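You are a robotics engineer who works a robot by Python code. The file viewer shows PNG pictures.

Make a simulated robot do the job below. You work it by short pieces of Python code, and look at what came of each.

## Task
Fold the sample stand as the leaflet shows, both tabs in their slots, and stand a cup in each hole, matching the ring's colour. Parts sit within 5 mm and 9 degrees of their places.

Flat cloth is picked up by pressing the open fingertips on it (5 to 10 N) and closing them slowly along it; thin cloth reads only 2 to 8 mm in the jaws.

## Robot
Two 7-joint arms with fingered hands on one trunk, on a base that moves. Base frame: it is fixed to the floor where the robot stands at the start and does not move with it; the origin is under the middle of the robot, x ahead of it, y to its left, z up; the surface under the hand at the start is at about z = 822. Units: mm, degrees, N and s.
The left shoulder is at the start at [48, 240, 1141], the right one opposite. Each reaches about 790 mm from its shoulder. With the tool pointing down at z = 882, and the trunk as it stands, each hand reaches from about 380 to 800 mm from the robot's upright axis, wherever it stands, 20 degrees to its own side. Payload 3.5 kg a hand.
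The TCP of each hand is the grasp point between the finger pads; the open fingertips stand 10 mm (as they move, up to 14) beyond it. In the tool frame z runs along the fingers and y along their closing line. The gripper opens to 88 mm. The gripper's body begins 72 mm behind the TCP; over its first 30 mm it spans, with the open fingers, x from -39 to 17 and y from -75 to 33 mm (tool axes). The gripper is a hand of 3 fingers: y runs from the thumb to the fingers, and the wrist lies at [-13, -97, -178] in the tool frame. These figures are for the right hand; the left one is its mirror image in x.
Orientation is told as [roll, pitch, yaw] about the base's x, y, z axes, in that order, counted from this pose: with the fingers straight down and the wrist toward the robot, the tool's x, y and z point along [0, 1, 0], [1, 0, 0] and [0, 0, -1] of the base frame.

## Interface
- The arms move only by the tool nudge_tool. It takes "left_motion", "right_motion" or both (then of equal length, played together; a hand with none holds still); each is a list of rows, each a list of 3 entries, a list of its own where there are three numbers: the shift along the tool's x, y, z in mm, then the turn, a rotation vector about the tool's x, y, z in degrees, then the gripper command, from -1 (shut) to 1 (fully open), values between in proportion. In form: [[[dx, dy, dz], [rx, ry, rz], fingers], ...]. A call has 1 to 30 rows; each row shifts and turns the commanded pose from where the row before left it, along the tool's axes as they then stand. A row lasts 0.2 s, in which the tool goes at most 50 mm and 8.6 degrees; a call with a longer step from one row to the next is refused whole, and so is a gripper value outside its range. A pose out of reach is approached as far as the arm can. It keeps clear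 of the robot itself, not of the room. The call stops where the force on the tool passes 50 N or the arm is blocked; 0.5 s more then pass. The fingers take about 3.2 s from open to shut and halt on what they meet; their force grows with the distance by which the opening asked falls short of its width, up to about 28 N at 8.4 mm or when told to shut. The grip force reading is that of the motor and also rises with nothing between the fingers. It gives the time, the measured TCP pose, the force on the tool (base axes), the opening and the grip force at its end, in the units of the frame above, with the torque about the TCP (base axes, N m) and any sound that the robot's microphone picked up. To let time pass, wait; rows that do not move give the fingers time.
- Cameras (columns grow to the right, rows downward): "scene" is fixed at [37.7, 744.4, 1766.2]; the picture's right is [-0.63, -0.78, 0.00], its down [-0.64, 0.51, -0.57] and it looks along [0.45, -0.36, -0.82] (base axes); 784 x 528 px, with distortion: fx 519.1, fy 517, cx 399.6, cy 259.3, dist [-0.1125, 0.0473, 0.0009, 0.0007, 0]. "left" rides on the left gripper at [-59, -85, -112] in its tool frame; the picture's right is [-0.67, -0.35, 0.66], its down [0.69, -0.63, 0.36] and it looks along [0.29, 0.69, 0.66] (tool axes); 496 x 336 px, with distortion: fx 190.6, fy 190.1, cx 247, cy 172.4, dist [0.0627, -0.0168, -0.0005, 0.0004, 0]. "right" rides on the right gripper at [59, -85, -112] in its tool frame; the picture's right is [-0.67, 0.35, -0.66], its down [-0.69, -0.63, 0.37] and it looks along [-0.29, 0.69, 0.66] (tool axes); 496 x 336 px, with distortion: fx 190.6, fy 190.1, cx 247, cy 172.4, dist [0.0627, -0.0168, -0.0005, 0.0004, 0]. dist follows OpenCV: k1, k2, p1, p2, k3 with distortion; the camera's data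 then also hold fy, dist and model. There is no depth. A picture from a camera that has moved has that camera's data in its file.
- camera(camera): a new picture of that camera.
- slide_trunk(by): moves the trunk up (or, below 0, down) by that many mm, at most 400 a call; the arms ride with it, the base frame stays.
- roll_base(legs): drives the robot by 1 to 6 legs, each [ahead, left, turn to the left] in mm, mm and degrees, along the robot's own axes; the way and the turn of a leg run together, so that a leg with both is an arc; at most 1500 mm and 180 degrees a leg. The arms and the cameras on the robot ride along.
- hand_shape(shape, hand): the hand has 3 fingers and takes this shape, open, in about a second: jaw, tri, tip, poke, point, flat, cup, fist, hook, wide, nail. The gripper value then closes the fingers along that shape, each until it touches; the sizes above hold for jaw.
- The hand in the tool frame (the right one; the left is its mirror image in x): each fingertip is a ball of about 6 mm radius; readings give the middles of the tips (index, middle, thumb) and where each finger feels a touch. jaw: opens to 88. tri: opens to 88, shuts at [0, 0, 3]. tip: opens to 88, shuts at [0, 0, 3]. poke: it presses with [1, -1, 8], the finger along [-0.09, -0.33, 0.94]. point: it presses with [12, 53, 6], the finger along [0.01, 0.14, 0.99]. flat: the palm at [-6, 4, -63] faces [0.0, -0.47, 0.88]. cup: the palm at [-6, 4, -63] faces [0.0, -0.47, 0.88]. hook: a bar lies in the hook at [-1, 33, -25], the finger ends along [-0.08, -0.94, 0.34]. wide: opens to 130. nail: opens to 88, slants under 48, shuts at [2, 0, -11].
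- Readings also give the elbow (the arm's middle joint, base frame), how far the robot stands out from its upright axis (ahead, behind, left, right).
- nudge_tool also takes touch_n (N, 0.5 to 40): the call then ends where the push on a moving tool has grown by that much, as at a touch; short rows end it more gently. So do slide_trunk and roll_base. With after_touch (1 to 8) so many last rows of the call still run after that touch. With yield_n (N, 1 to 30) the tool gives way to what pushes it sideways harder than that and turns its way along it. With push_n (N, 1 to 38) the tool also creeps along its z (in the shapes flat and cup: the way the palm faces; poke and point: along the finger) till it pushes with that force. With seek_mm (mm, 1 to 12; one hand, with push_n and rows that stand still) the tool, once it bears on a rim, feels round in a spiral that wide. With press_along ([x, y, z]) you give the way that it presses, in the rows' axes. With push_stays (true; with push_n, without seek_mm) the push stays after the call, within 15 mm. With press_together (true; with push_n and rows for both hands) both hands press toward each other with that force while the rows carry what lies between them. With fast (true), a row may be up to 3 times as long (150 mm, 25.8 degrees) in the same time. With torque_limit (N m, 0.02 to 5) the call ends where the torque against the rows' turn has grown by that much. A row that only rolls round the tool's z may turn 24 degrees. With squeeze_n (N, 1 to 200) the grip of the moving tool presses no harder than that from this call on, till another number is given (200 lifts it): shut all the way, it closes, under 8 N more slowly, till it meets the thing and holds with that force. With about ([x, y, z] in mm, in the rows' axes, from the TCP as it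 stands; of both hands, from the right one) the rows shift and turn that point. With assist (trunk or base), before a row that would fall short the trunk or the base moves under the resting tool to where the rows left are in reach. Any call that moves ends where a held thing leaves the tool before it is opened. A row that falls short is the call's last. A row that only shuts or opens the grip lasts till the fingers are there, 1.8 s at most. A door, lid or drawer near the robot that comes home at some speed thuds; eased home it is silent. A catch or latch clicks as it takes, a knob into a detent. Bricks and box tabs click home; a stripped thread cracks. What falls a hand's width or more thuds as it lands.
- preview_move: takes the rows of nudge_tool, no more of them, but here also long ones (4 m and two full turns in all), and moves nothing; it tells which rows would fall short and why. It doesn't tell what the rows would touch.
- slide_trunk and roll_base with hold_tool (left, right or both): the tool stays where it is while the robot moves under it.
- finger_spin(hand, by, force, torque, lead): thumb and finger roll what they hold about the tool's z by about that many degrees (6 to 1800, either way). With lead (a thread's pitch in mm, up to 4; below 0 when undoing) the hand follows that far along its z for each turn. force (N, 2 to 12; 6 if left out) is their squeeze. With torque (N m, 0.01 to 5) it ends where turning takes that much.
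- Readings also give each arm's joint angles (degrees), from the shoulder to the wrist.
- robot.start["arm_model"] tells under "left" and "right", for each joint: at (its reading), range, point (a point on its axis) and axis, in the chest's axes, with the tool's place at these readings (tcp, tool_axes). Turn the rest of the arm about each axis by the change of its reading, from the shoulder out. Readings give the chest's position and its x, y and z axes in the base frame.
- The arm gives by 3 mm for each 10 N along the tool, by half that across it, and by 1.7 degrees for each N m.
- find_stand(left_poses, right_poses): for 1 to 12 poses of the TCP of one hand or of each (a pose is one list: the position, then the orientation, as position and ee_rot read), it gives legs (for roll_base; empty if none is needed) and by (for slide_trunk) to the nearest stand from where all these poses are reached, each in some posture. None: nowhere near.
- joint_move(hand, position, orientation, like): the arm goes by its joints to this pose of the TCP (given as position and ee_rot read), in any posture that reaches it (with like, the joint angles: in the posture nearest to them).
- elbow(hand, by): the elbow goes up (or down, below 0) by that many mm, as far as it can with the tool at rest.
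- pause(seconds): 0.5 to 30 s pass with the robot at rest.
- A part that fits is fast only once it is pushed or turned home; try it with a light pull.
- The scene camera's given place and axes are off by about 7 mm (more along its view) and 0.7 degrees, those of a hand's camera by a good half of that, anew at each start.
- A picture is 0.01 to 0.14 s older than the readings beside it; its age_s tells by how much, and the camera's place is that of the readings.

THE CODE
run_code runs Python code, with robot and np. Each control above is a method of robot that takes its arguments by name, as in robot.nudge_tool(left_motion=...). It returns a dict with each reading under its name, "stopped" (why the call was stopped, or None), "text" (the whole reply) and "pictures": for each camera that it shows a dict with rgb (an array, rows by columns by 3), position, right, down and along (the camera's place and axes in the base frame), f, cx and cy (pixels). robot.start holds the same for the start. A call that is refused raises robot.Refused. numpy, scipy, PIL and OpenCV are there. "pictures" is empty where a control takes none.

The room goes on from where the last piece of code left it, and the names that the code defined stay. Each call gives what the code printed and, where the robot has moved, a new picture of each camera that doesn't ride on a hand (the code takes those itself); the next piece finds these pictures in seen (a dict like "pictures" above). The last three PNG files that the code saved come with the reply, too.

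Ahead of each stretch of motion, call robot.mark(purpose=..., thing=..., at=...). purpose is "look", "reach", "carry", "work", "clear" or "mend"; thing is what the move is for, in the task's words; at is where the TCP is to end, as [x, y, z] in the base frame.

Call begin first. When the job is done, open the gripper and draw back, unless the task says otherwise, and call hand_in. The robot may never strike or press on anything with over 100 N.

Request:
begin()

```text
The code runs in /workdir/runs/start0.
t: 0.0
left_position: [366.0, 411.2, 1066.8]
left_ee_rot: [0.0, 0.0, 0.0]
left_force: [0.5, 0.1, -0.5]
left_ft_torque: [-0.03, 0.03, -0.04]
left_width: 87.5
left_gripper_force: 0.0
left_shape: jaw
left_fingertips: [[-5.2, 49.0, 2.2], [9.2, 50.2, 2.9], [0.1, -50.5, 1.1]]
left_joint angles: [-13.9, 81.8, 48.7, 129.7, 113.8, -100.2, 61.6]
left_elbow: [34.2, 541.2, 1118.1]
right_position: [341.4, 24.5, 1065.2]
right_ee_rot: [-0.1, 0.1, 0.0]
right_force: [-0.3, 0.5, -0.4]
right_ft_torque: [0.0, 0.0, 0.01]
right_width: 87.6
right_gripper_force: 0.1
right_shape: jaw
right_fingertips: [[4.3, 48.6, 2.1], [-9.3, 50.6, 2.7], [-0.1, -50.0, 0.9]]
right_joint angles: [126.9, 37.3, -81.5, 129.1, -131.6, 106.9, -93.9]
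right_elbow: [331.5, -249.1, 1328.1]
trunk travel left (down, up): [-222.0, 233.0]
robot x, y, heading: [0.2, 0.8, -0.3]
stands out: [429.0, 230.0, 609.0, 316.0]
chest position: [16.9, 1.6, 1143.8]
chest axes: [[0.9893, -0.0002, -0.1456], [0.0, 1.0, -0.0017], [0.1456, 0.0016, 0.9893]]
at 0 s; pictures: scene
```

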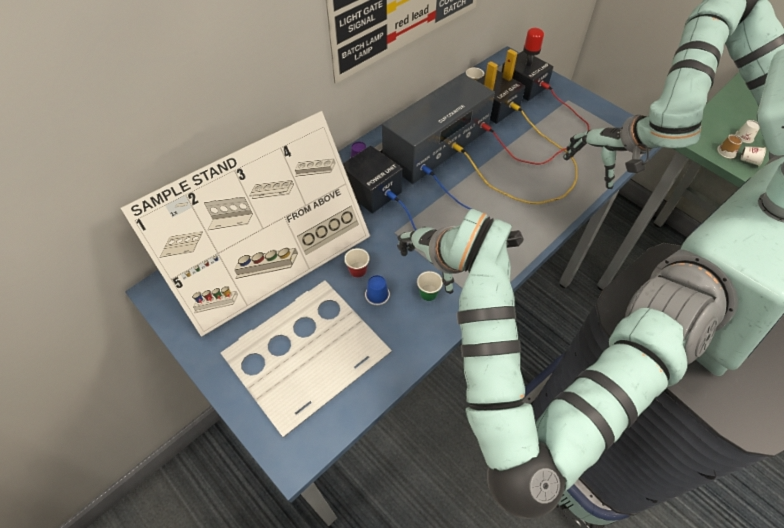

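```python
import numpy as np, cv2
from PIL import Image
print(robot.start.keys())
print(robot.start['arm_model'])
P={}
for c in ['scene','left','right']:
    r=robot.camera(camera=c)
    p=r['pictures'][c]; P[c]=p
    print(c,{k:v for k,v in p.items() if k!='rgb'})
im=Image.fromarray(P['scene']['rgb'])
im.crop((110,100,390,345)).resize((1400,1225),Image.LANCZOS).save('a.png')
Image.fromarray(P['left']['rgb']).resize((992,672),Image.LANCZOS).save('b.png')
Image.fromarray(P['right']['rgb']).resize((992,672),Image.LANCZOS).save('c.png')
```

```text
dict_keys(['stopped', 'text', 't', 'left_position', 'left_ee_rot', 'left_force', 'left_ft_torque', 'left_width', 'left_gripper_force', 'left_shape', 'left_fingertips', 'left_joint angles', 'left_elbow', 'right_position', 'right_ee_rot', 'right_force', 'right_ft_torque', 'right_width', 'right_gripper_force', 'right_shape', 'right_fingertips', 'right_joint angles', 'right_elbow', 'trunk travel left (down, up)', 'robot x, y, heading', 'stands out', 'chest position', 'chest axes', 'pictures', 'arm_model'])
{'left': {'at': [-13.89, 81.81, 48.69, 129.72, 113.8, -100.19, 61.58], 'range': [[-66.0, 170.0], [-23.0, 147.0], [-147.0, 147.0], [2.0, 144.0], [-164.0, 164.0], [-164.0, 164.0], [-172.0, 172.0]], 'point': [[37.4, 171.1, 1.2], [32.6, 238.3, 1.9], [23.3, 327.4, -9.8], [24.8, 539.9, -20.4], [99.8, 518.3, 35.4], [232.5, 419.6, 137.4], [271.7, 419.7, 98.8]], 'axis': [[0.0009, -0.9549, -0.2971], [0.9712, 0.0716, -0.2272], [0.1029, -0.9863, 0.1291], [0.5878, -0.0444, -0.8078], [-0.683, 0.508, -0.5249], [-0.8906, -0.412, -0.1928], [-0.7126, -0.0019, 0.7015]], 'slides': [False, False, False, False, False, False, False], 'tcp': [354.5, 407.3, -24.3], 'tool_axes': [[-0.0003, 1.0, 0.0024], [0.9892, -0.0001, 0.1469], [0.1469, 0.0024, -0.9891]]},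 'right': {'at': [126.93, 37.33, -81.54, 129.15, -131.62, 106.92, -93.86], 'range': [[-66.0, 170.0], [-23.0, 147.0], [-147.0, 147.0], [2.0, 144.0], [-164.0, 164.0], [-164.0, 164.0], [-172.0, 172.0]], 'point': [[37.4, -174.9, 0.6], [53.3, -232.9, 31.0], [121.0, -247.7, 89.0], [284.2, -253.7, 225.4], [274.1, -160.3, 205.8], [209.8, 7.8, 132.4], [249.0, 7.9, 93.8]], 'axis': [[-0.0004, -0.9558, 0.294], [0.6025, -0.2348, -0.7628], [0.7492, -0.1632, 0.642], [-0.6364, 0.0914, 0.7659], [-0.3306, 0.8649, -0.3778], [-0.2505, 0.0605, -0.9662], [0.7121, 0.0024, -0.7021]], 'slides': [False, False, False, False, False, False, False], 'tcp': [331.7, 21.0, -29.3], 'tool_axes': [[-0.0009, 1.0, 0.0025], [0.9893, 0.0006, 0.1461], [0.1461, 0.0026, -0.9893]]}}
scene {'position': array([  37.7,  744.4, 1766.2]), 'right': array([-0.6255, -0.7802,  0.    ]), 'down': array([-0.6401,  0.5131, -0.5718]), 'along': array([ 0.4462, -0.3577, -0.8204]), 'f': 519.1, 'cx': 399.6, 'cy': 259.3, 'fy': 517.0, 'dist': array([-0.1125,  0.0473,  0.0009,  0.0007,  0.    ]), 'model': 'radial', 'age_s': 0.028}
left {'position': array([ 280. ,  351.6, 1177.9]), 'right': array([-0.3494, -0.6697, -0.6553]), 'down': array([-0.6299,  0.6856, -0.3648]), 'along': array([ 0.6936,  0.2854, -0.6614]), 'f': 190.6, 'cx': 247.0, 'cy': 172.4, 'fy': 190.1, 'dist': array([ 0.0627, -0.0168, -0.0005,  0.0004,  0.    ]), 'model': 'radial', 'age_s': 0.046}
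right {'position': array([ 258. ,   82.4, 1177.6]), 'right': array([ 0.3501, -0.6686,  0.656 ]), 'down': array([-0.6299, -0.6864, -0.3635]), 'along': array([ 0.6933, -0.2859, -0.6615]), 'f': 190.6, 'cx': 247.0, 'cy': 172.4, 'fy': 190.1, 'dist': array([ 0.0627, -0.0168, -0.0005,  0.0004,  0.    ]), 'model': 'radial', 'age_s': 0.017}
at 0 s; pictures: a.png, b.png, c.png
```

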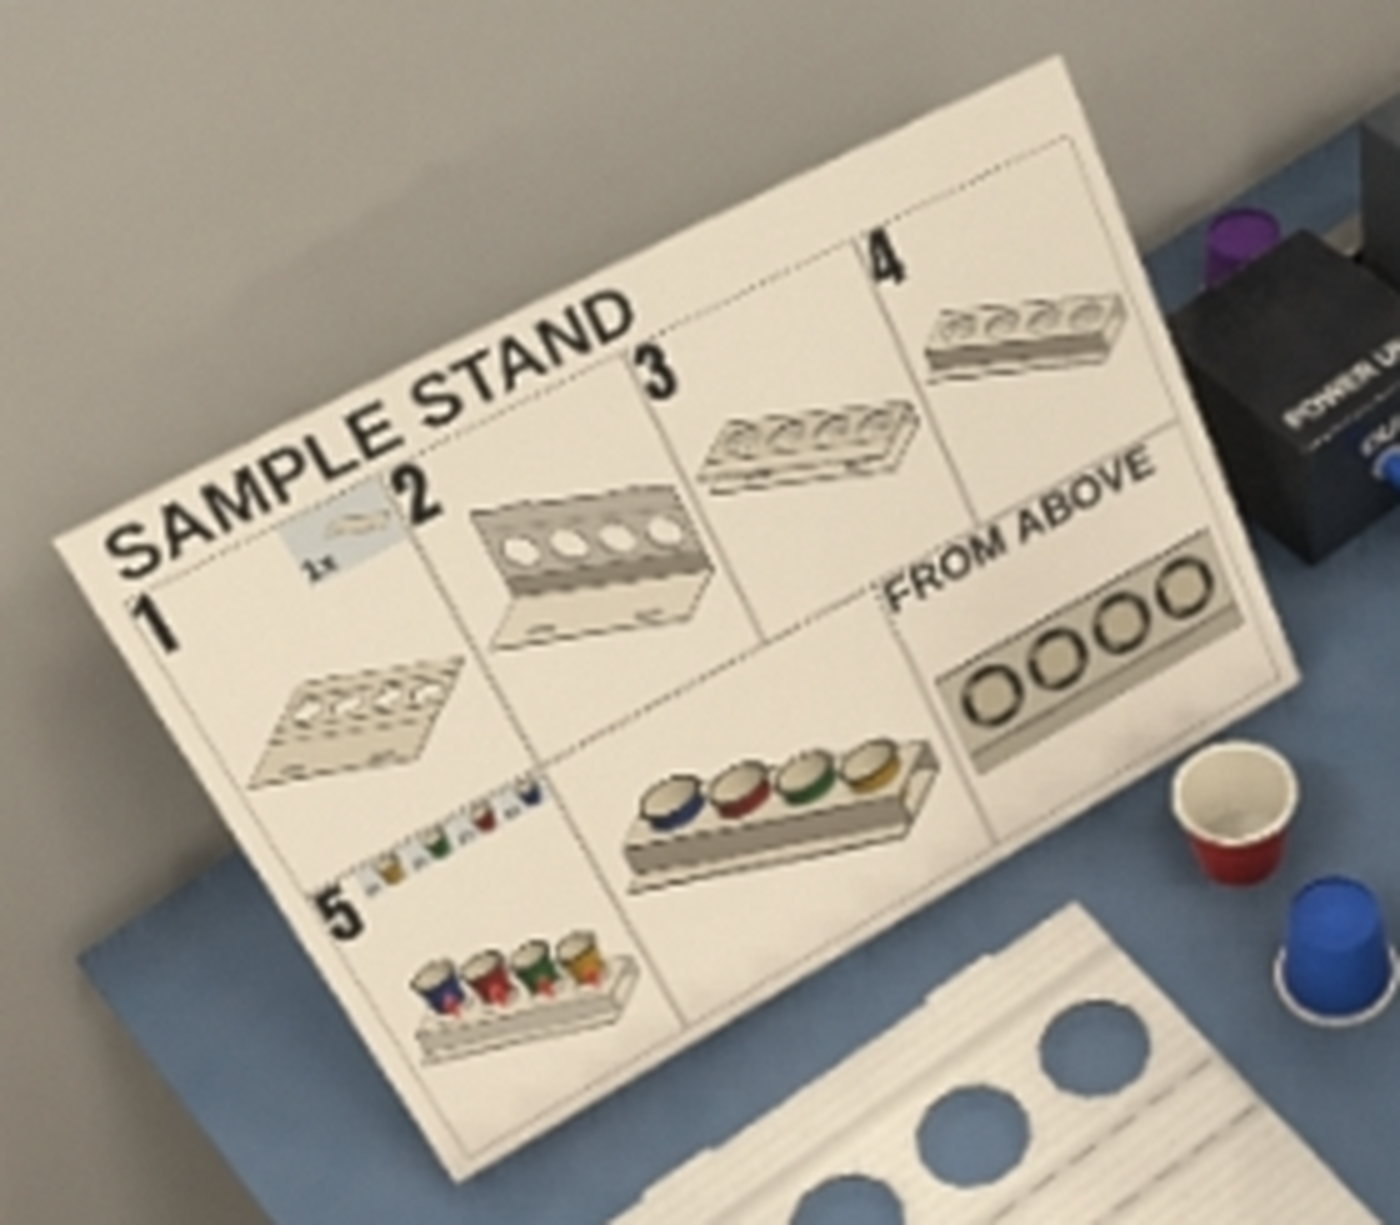

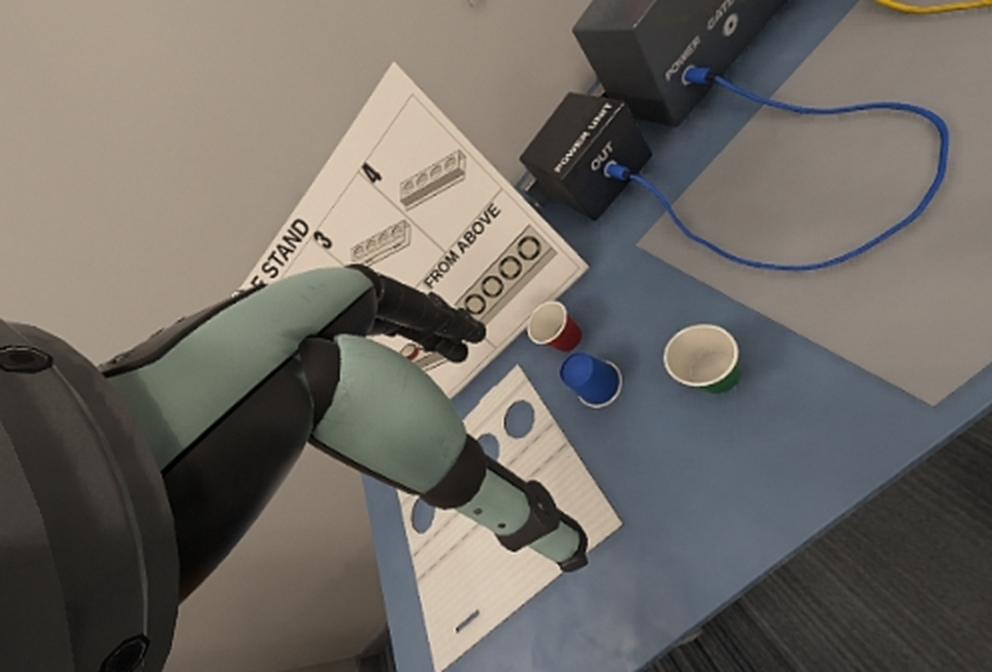

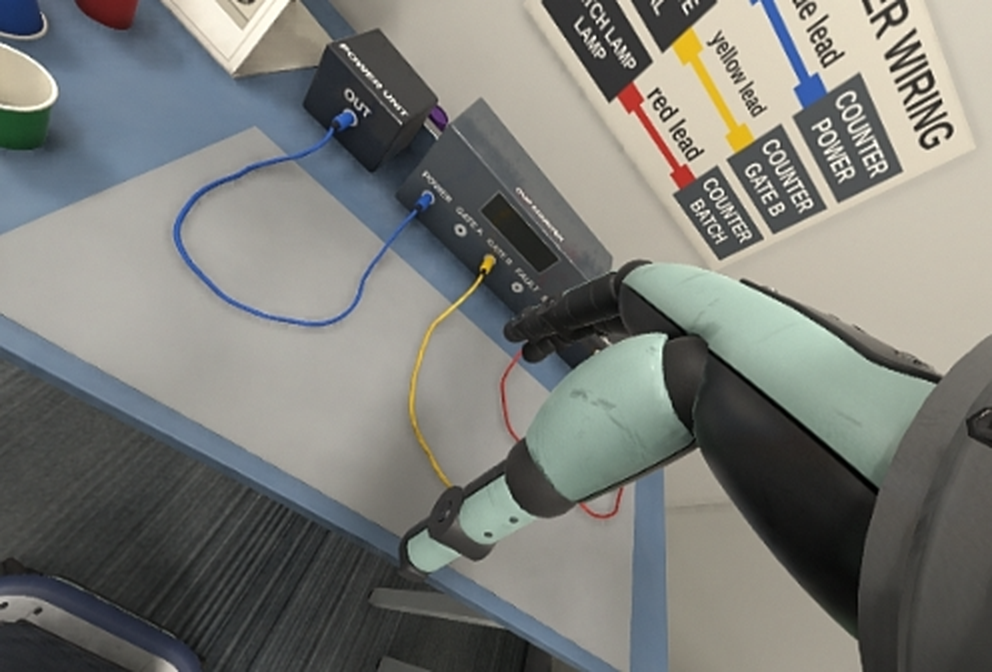

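```python
def ray(p,u,v):
    K=np.array([[p['f'],0,p['cx']],[0,p.get('fy',p['f']),p['cy']],[0,0,1]])
    n=cv2.undistortPointsIter(np.array([[[u,v]]],float),K,np.array(p['dist']),None,None,(3,50,1e-9))[0,0]
    d=n[0]*np.array(p['right'])+n[1]*np.array(p['down'])+np.array(p['along'])
    return np.array(p['position']),d/np.linalg.norm(d)
def onz(p,u,v,z=822):
    o,d=ray(p,u,v); return o+d*(z-o[2])/d[2]
def proj(p,X):
    X=np.atleast_2d(np.array(X,float))-p['position']
    C=np.stack([X@p['right'],X@p['down'],X@p['along']],1)
    K=np.array([[p['f'],0,p['cx']],[0,p.get('fy',p['f']),p['cy']],[0,0,1]])
    return cv2.projectPoints(C,np.zeros(3),np.zeros(3),K,np.array(p['dist']))[0][:,0]
def tri(obs):
    A=np.zeros((3,3));b=np.zeros(3)
    rs=[ray(*o) for o in obs]
    for o,d in rs:
        M=np.eye(3)-np.outer(d,d);A+=M;b+=M@o
    X=np.linalg.solve(A,b)
    return X,[np.linalg.norm(np.cross(X-o,d)) for o,d in rs]
def avg(c,n=8):
    ps=[robot.camera(camera=c)['pictures'][c] for _ in range(n)]
    p=dict(ps[-1]); p['rgb']=np.clip(np.mean([q['rgb'].astype(float) for q in ps],0)+.5,0,255).astype(np.uint8); return p
def ortho(p,x0,x1,y0,y1,z=822,s=3,name=None,grid=50):
    # up = +x, left = +y
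    xs=np.arange(x1,x0,-1/s); ys=np.arange(y1,y0,-1/s)
    Y,X=np.meshgrid(ys,xs)
    uv=proj(p,np.stack([X.ravel(),Y.ravel(),np.full(X.size,z)],1)).reshape(X.shape+(2,)).astype(np.float32)
    o=cv2.remap(p['rgb'],uv[...,0],uv[...,1],cv2.INTER_CUBIC)
    if grid:
        for x in range(int(np.ceil(x0/grid))*grid,int(x1),grid):
            r=int((x1-x)*s); cv2.line(o,(0,r),(12,r),(255,0,0),1); cv2.putText(o,str(x),(14,r+4),0,0.45,(255,0,0),1)
            for y in range(int(np.ceil(y0/grid))*grid,int(y1),grid):
                cv2.drawMarker(o,(int((y1-y)*s),r),(255,0,0),cv2.MARKER_CROSS,6,1)
        for y in range(int(np.ceil(y0/grid))*grid,int(y1),grid):
            c=int((y1-y)*s); cv2.putText(o,str(y),(c-12,14),0,0.45,(255,0,0),1)
    if name: Image.fromarray(o).save(name)
    return o
def crop(p,box,k,name,pts=None):
    im=Image.fromarray(p['rgb']).crop(box).resize(((box[2]-box[0])*k,(box[3]-box[1])*k),Image.BICUBIC)
    a=np.array(im)
    if pts is not None:
        for u,v in proj(p,pts):
            cv2.drawMarker(a,(int((u+.5-box[0])*k),int((v+.5-box[1])*k)),(255,0,255),cv2.MARKER_CROSS,9,1)
    Image.fromarray(a).save(name)
S0=avg('scene',12); L0=avg('left',8); R0=avg('right',8)
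ortho(S0,250,700,330,850,822,2.5,'a.png')
crop(S0,(330,20,570,200),6,'b.png')
crop(S0,(640,60,784,220),6,'c.png')
```

```text
at 0 s; pictures: a.png, b.png, c.png
```

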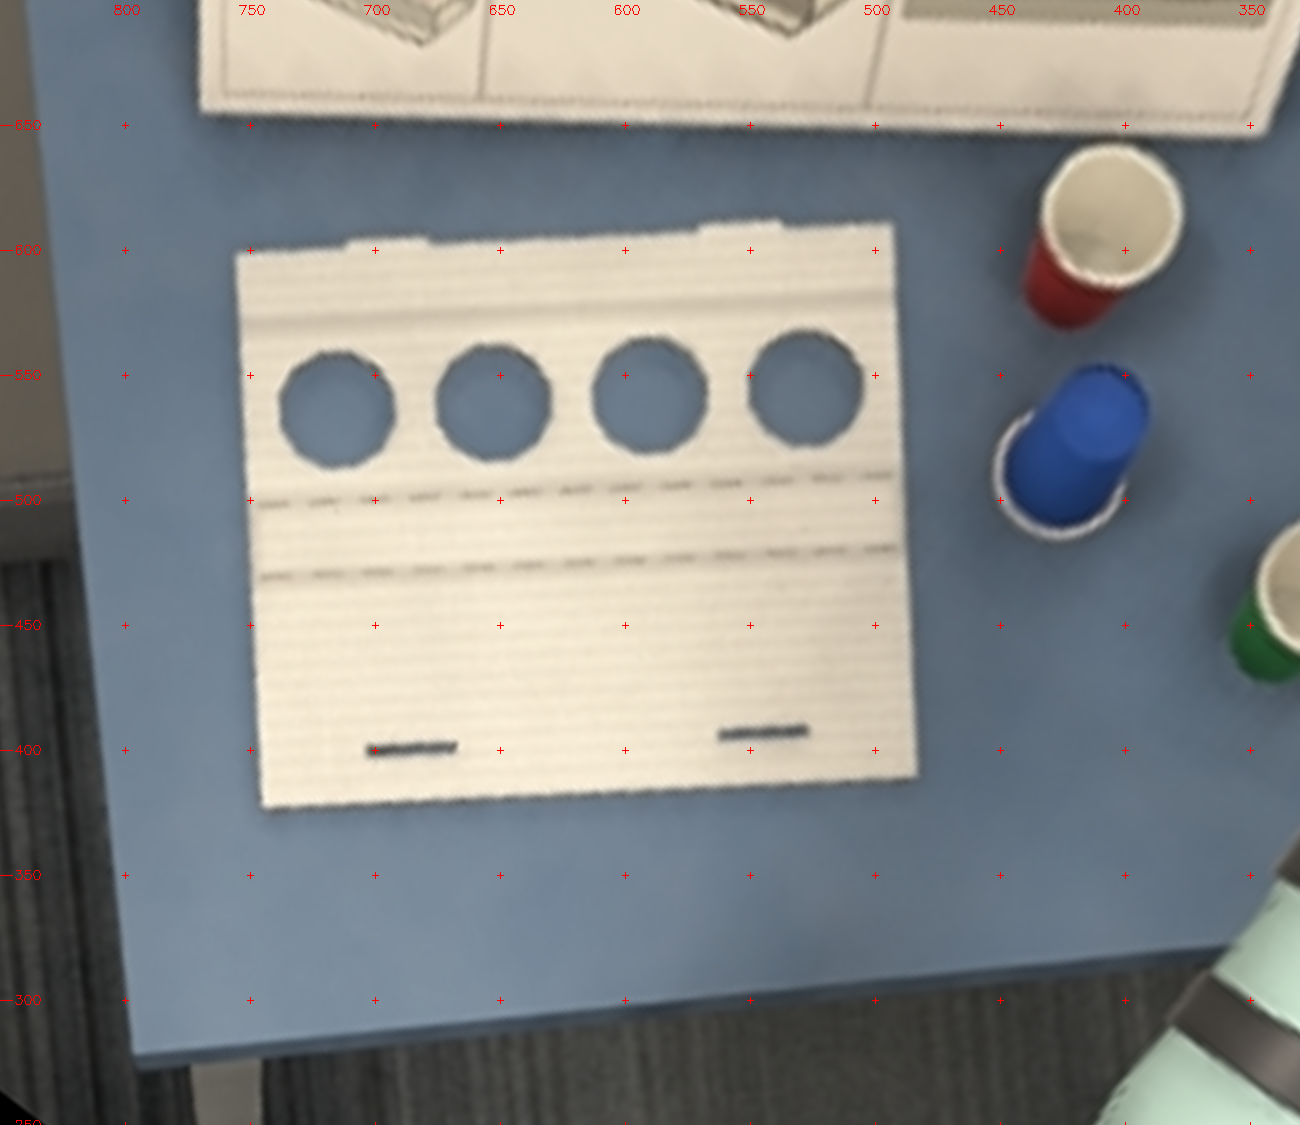

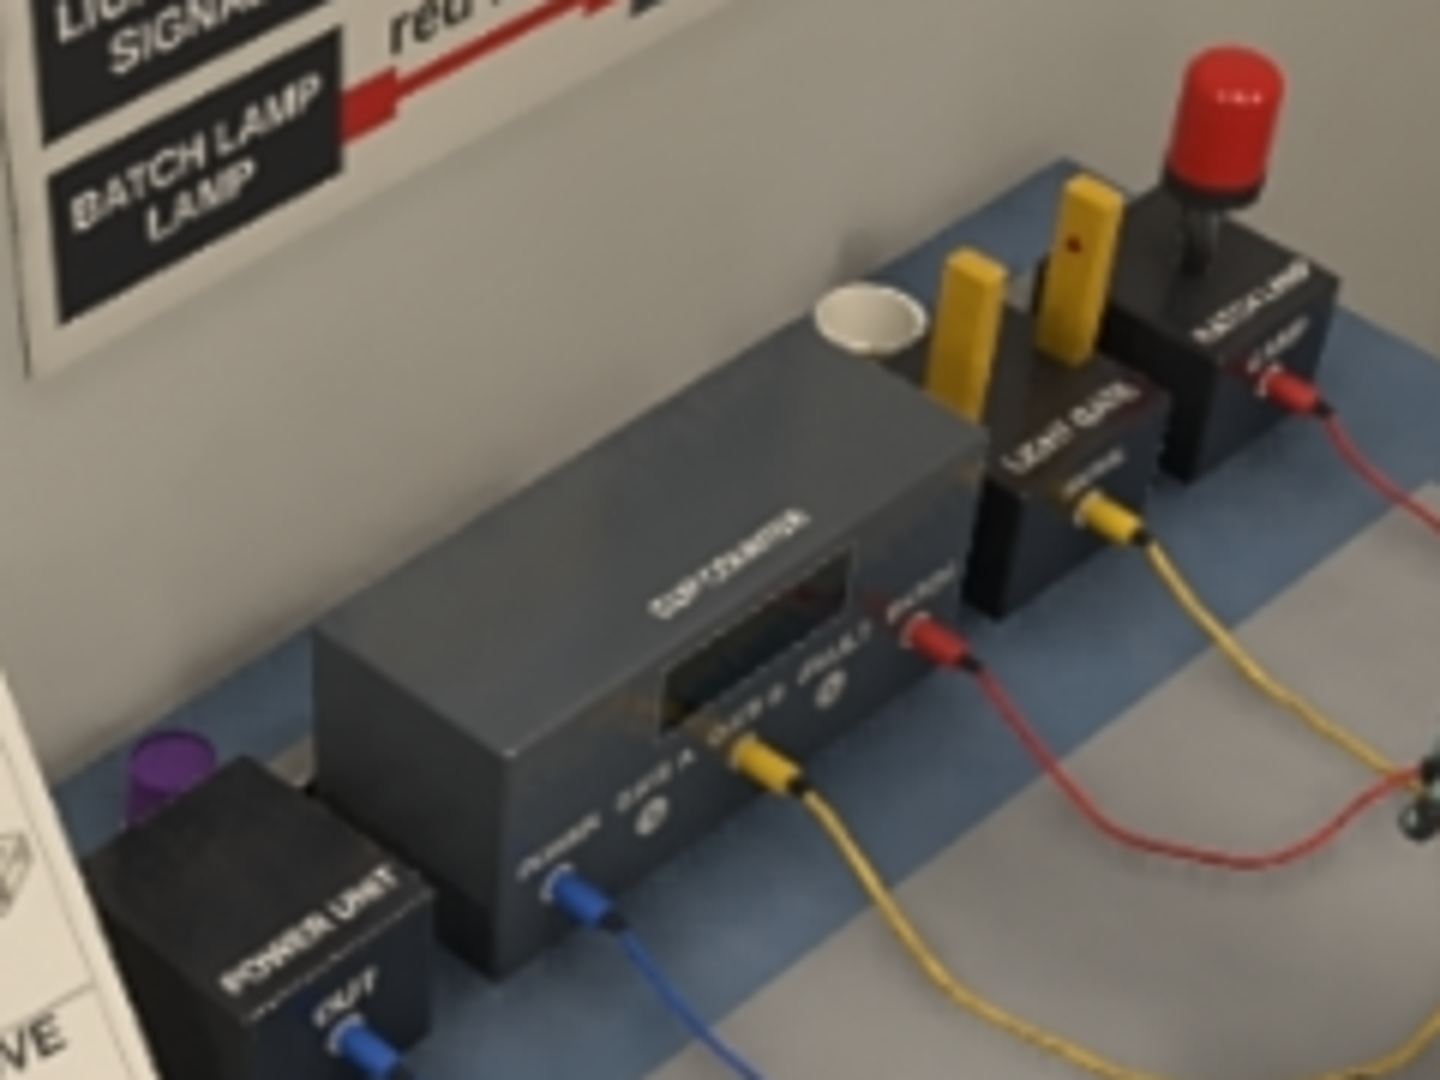

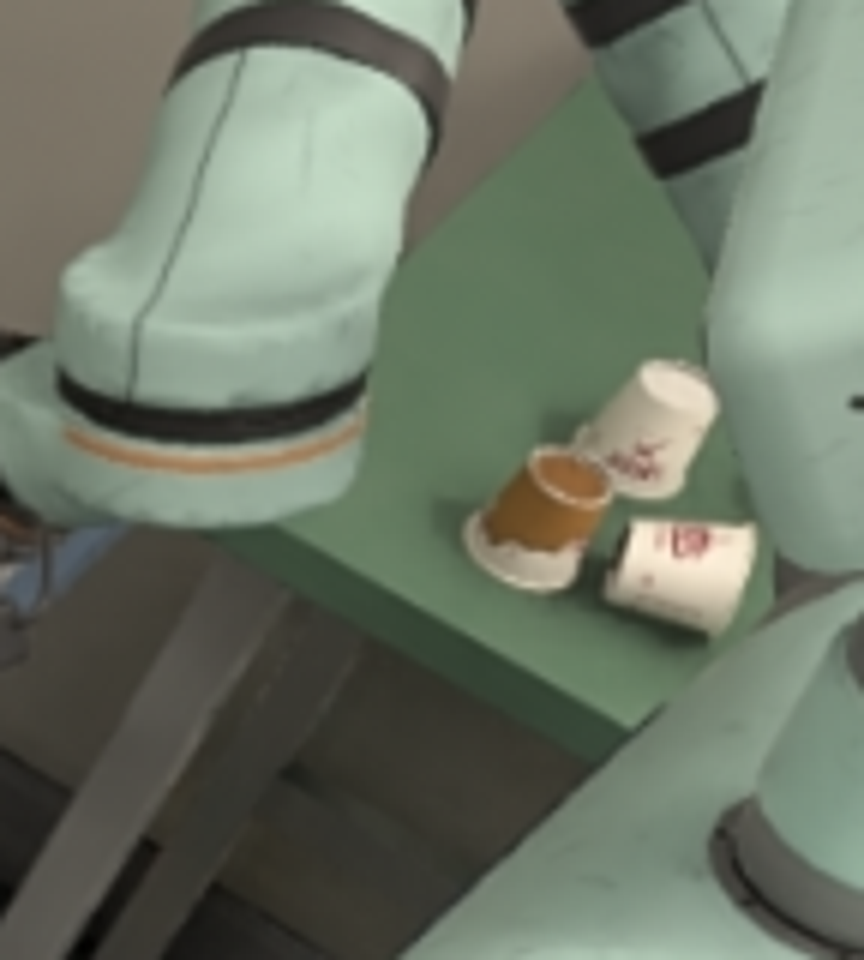

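```python
S0=avg('scene',30)
src=np.float32([[120.3,207.3],[322,110.3],[370,235.5],[201.3,336.3]])
W,H=1700,1100
M=cv2.getPerspectiveTransform(src,np.float32([[0,0],[W,0],[W,H],[0,H]]))
o=cv2.warpPerspective(S0['rgb'],M,(W,H),flags=cv2.INTER_LANCZOS4)
Image.fromarray(o).save('a.png')
crop(L0,(140,20,330,200),7,'b.png')
crop(L0,(180,130,390,336),6,'c.png')
```

```text
at 0 s; pictures: a.png, b.png, c.png
```

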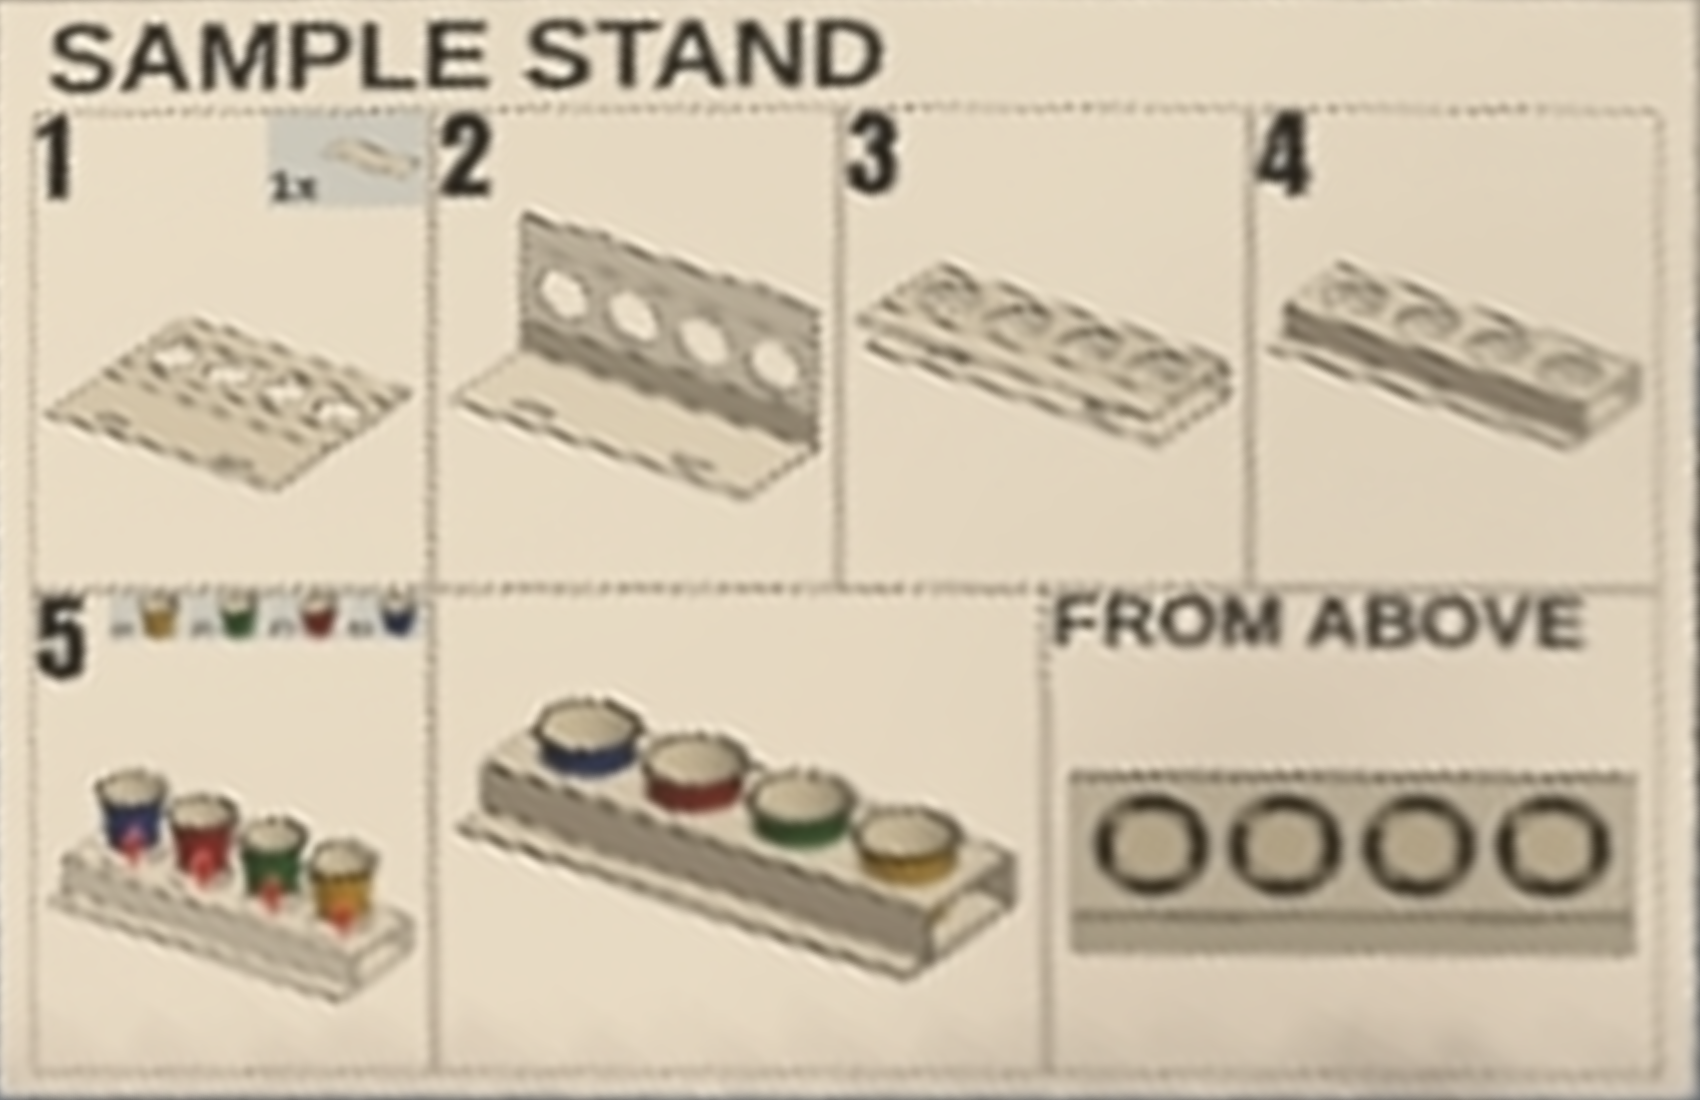

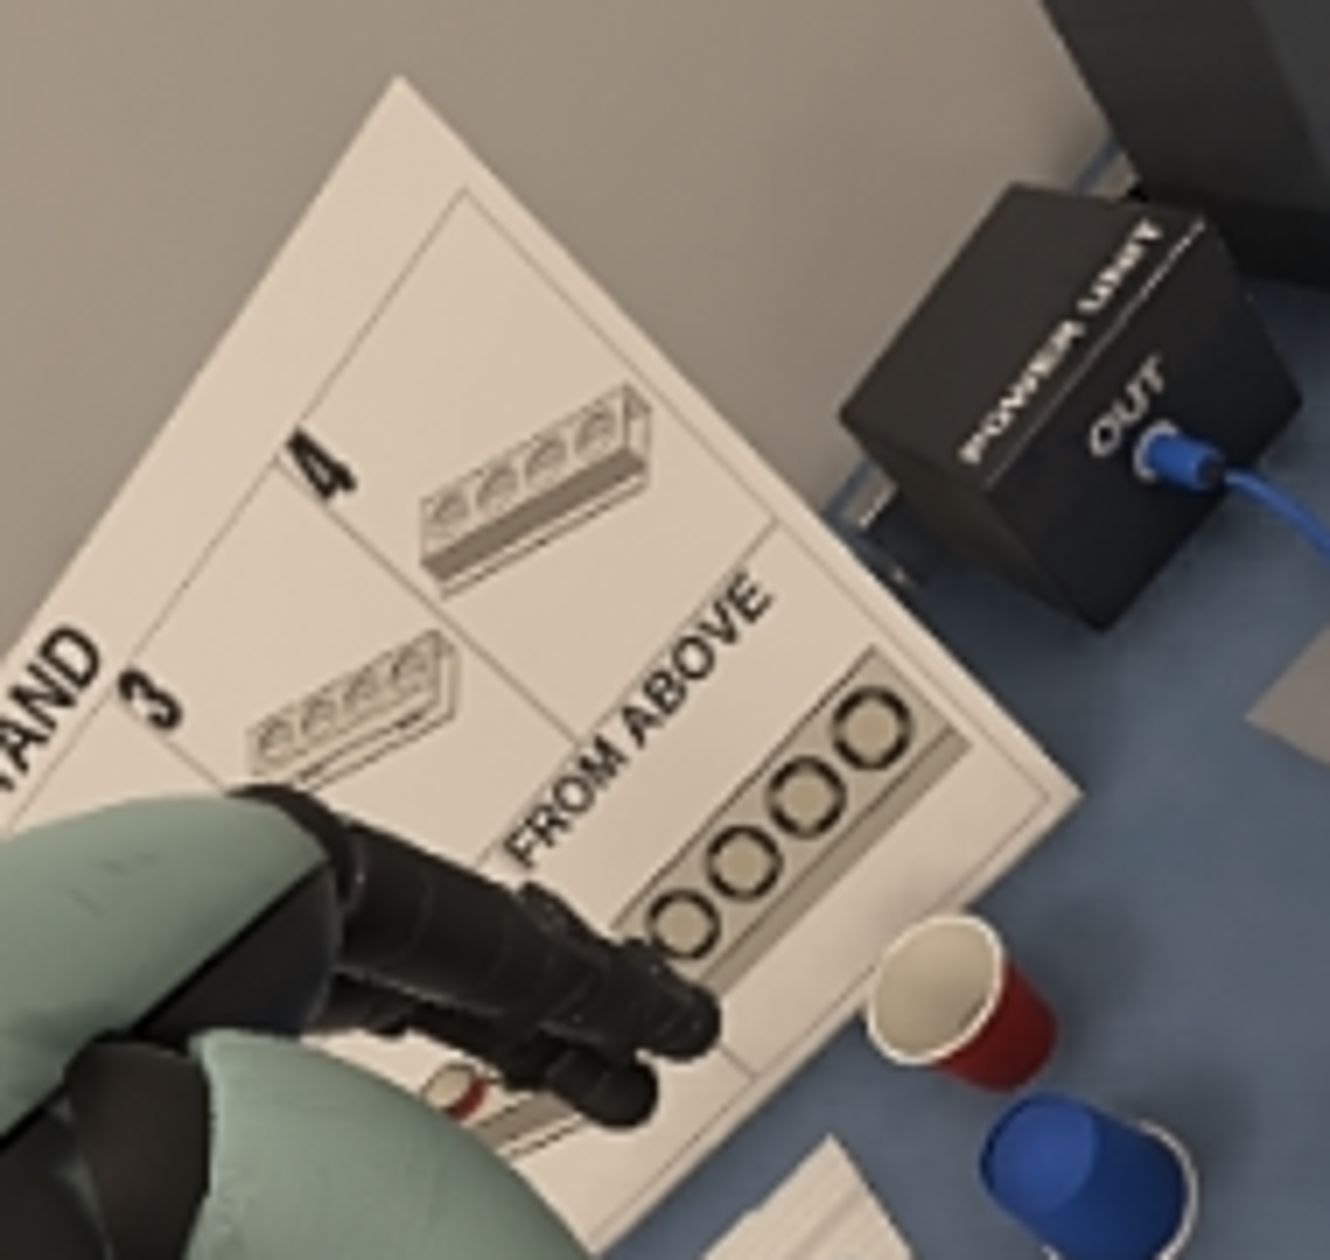

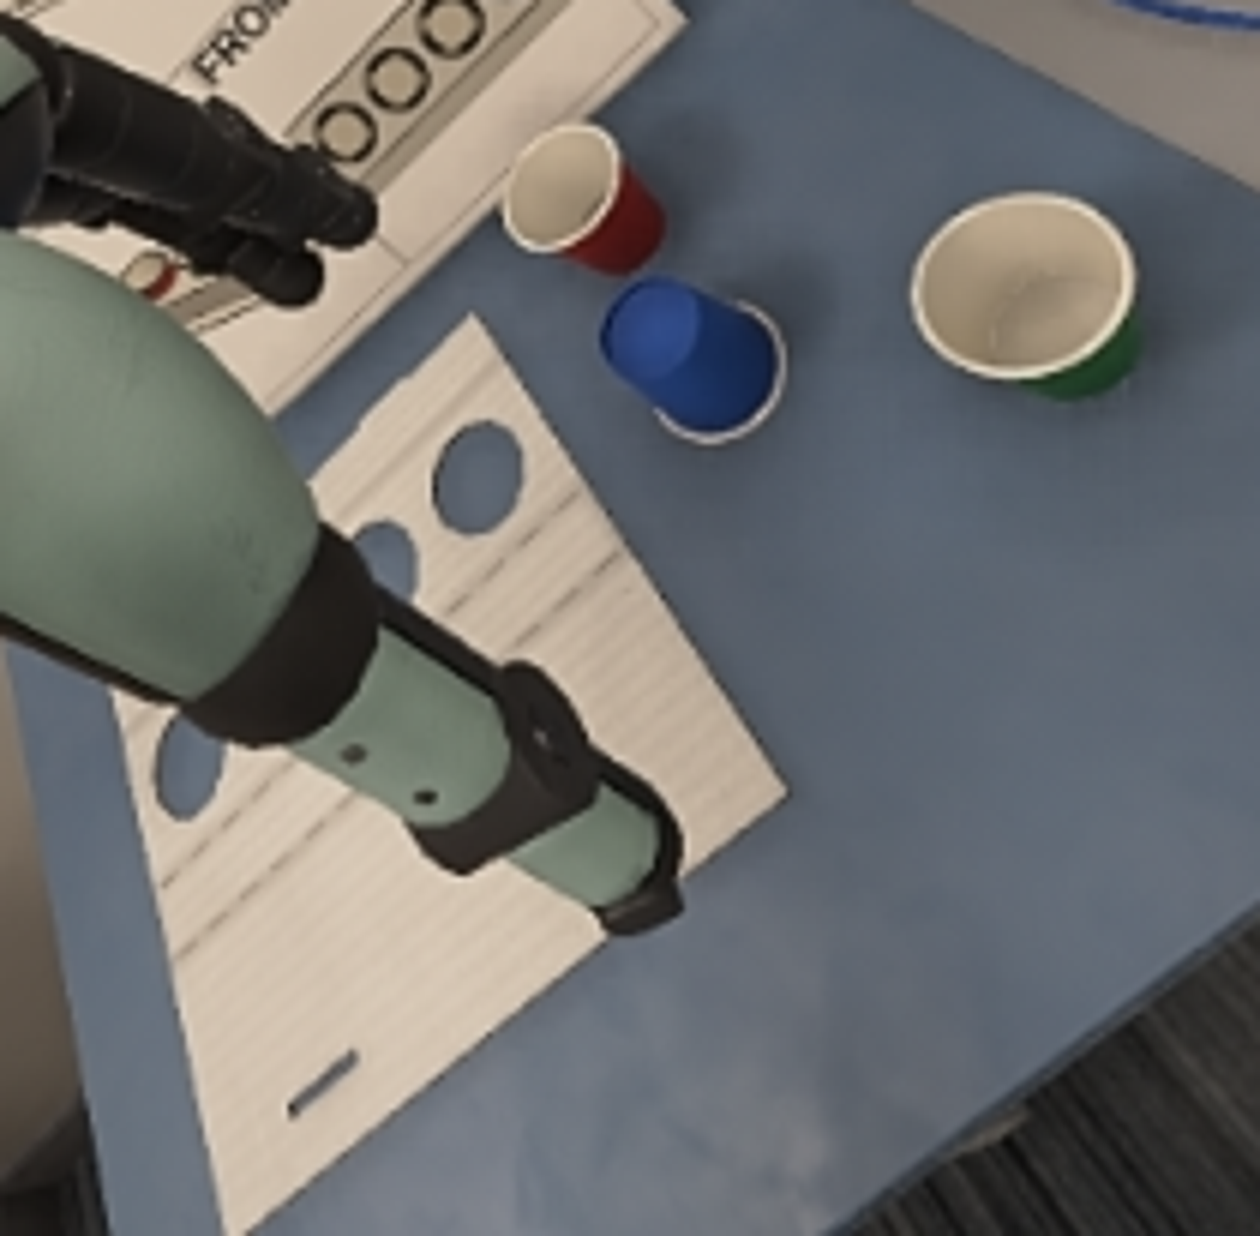

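```python
def so(c,r): return proj(S0,[700-r/2.5,850-c/2.5,822])[0]
def lc(c,r): return np.array([180+c/6-.5,130+r/6-.5])
F={'farR':((893,223),(472,312)),'nearR':((918,776),(789,793)),'c1R':((906,548),(624,548)),'c2R':((903,475),(585,487)),'c3R':((896,295),(503,362)),'hole4':((806,388),(478,477)),'slotL':((412,749),(322,1084)),'c1L':((254,577),(175,962)),'c2L':((250,506),(160,890)),'redrim':((1112,215),(563,188)),'bluetop':((1101,412),(650,325)),'leafR':((1268,133),(688,20))}
for k,(a,b) in F.items():
    X,e=tri([(S0,*so(*a)),(L0,*lc(*b))])
    print(k,X.round(1),np.round(e,1),onz(L0,*lc(*b),825).round(1),onz(S0,*so(*a),825).round(1))
ortho(L0,350,680,280,800,825,3,'a.png')
ortho(S0,350,680,280,800,825,3,'b.png')
crop(S0,(210,270,400,445),8,'c.png')
```

```text
farR [611.2 492.6 814.1] [4. 4.] [596.4 488.9 825. ] [609.  493.6 825. ]
nearR [383.6 482.5 822.4] [5.6 5.6] [377.1 480.2 825. ] [388.5 483.6 825. ]
c1R [476.9 487.7 818.5] [5. 5.] [467.8 484.8 825. ] [479.5 488.4 825. ]
c2R [506.9 488.8 816.9] [5.1 5.1] [496.  485.6 825. ] [508.6 489.6 825. ]
c3R [580.1 491.9 814.5] [5.6 5.6] [564.8 488.3 825. ] [580.3 492.4 825. ]
hole4 [543.5 527.4 815.2] [4.5 4.5] [531.2 522.5 825. ] [543.3 528.2 825. ]
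slotL [395.4 685.  823.6] [4.2 4.2] [390.6 682.  825. ] [399.3 685.3 825. ]
c1L [465.7 748.5 820.2] [4. 4.] [458.8 741.5 825. ] [467.9 748.3 825. ]
c2L [494.9 750.2 819.3] [3.7 3.7] [487.2 742.4 825. ] [496.2 749.9 825. ]
redrim [591.8 418.2 850.9] [4.3 4.3] [610.7 424.8 825. ] [612.2 406.2 825. ]
bluetop [513.6 422.9 854.5] [4.2 4.2] [529.5 430.  825. ] [533.7 410.6 825. ]
leafR [653.6 338.9 804.9] [4.3 4.3] [628.6 341.7 825. ] [644.9 344.1 825. ]
at 0 s; pictures: a.png, b.png, c.png
```

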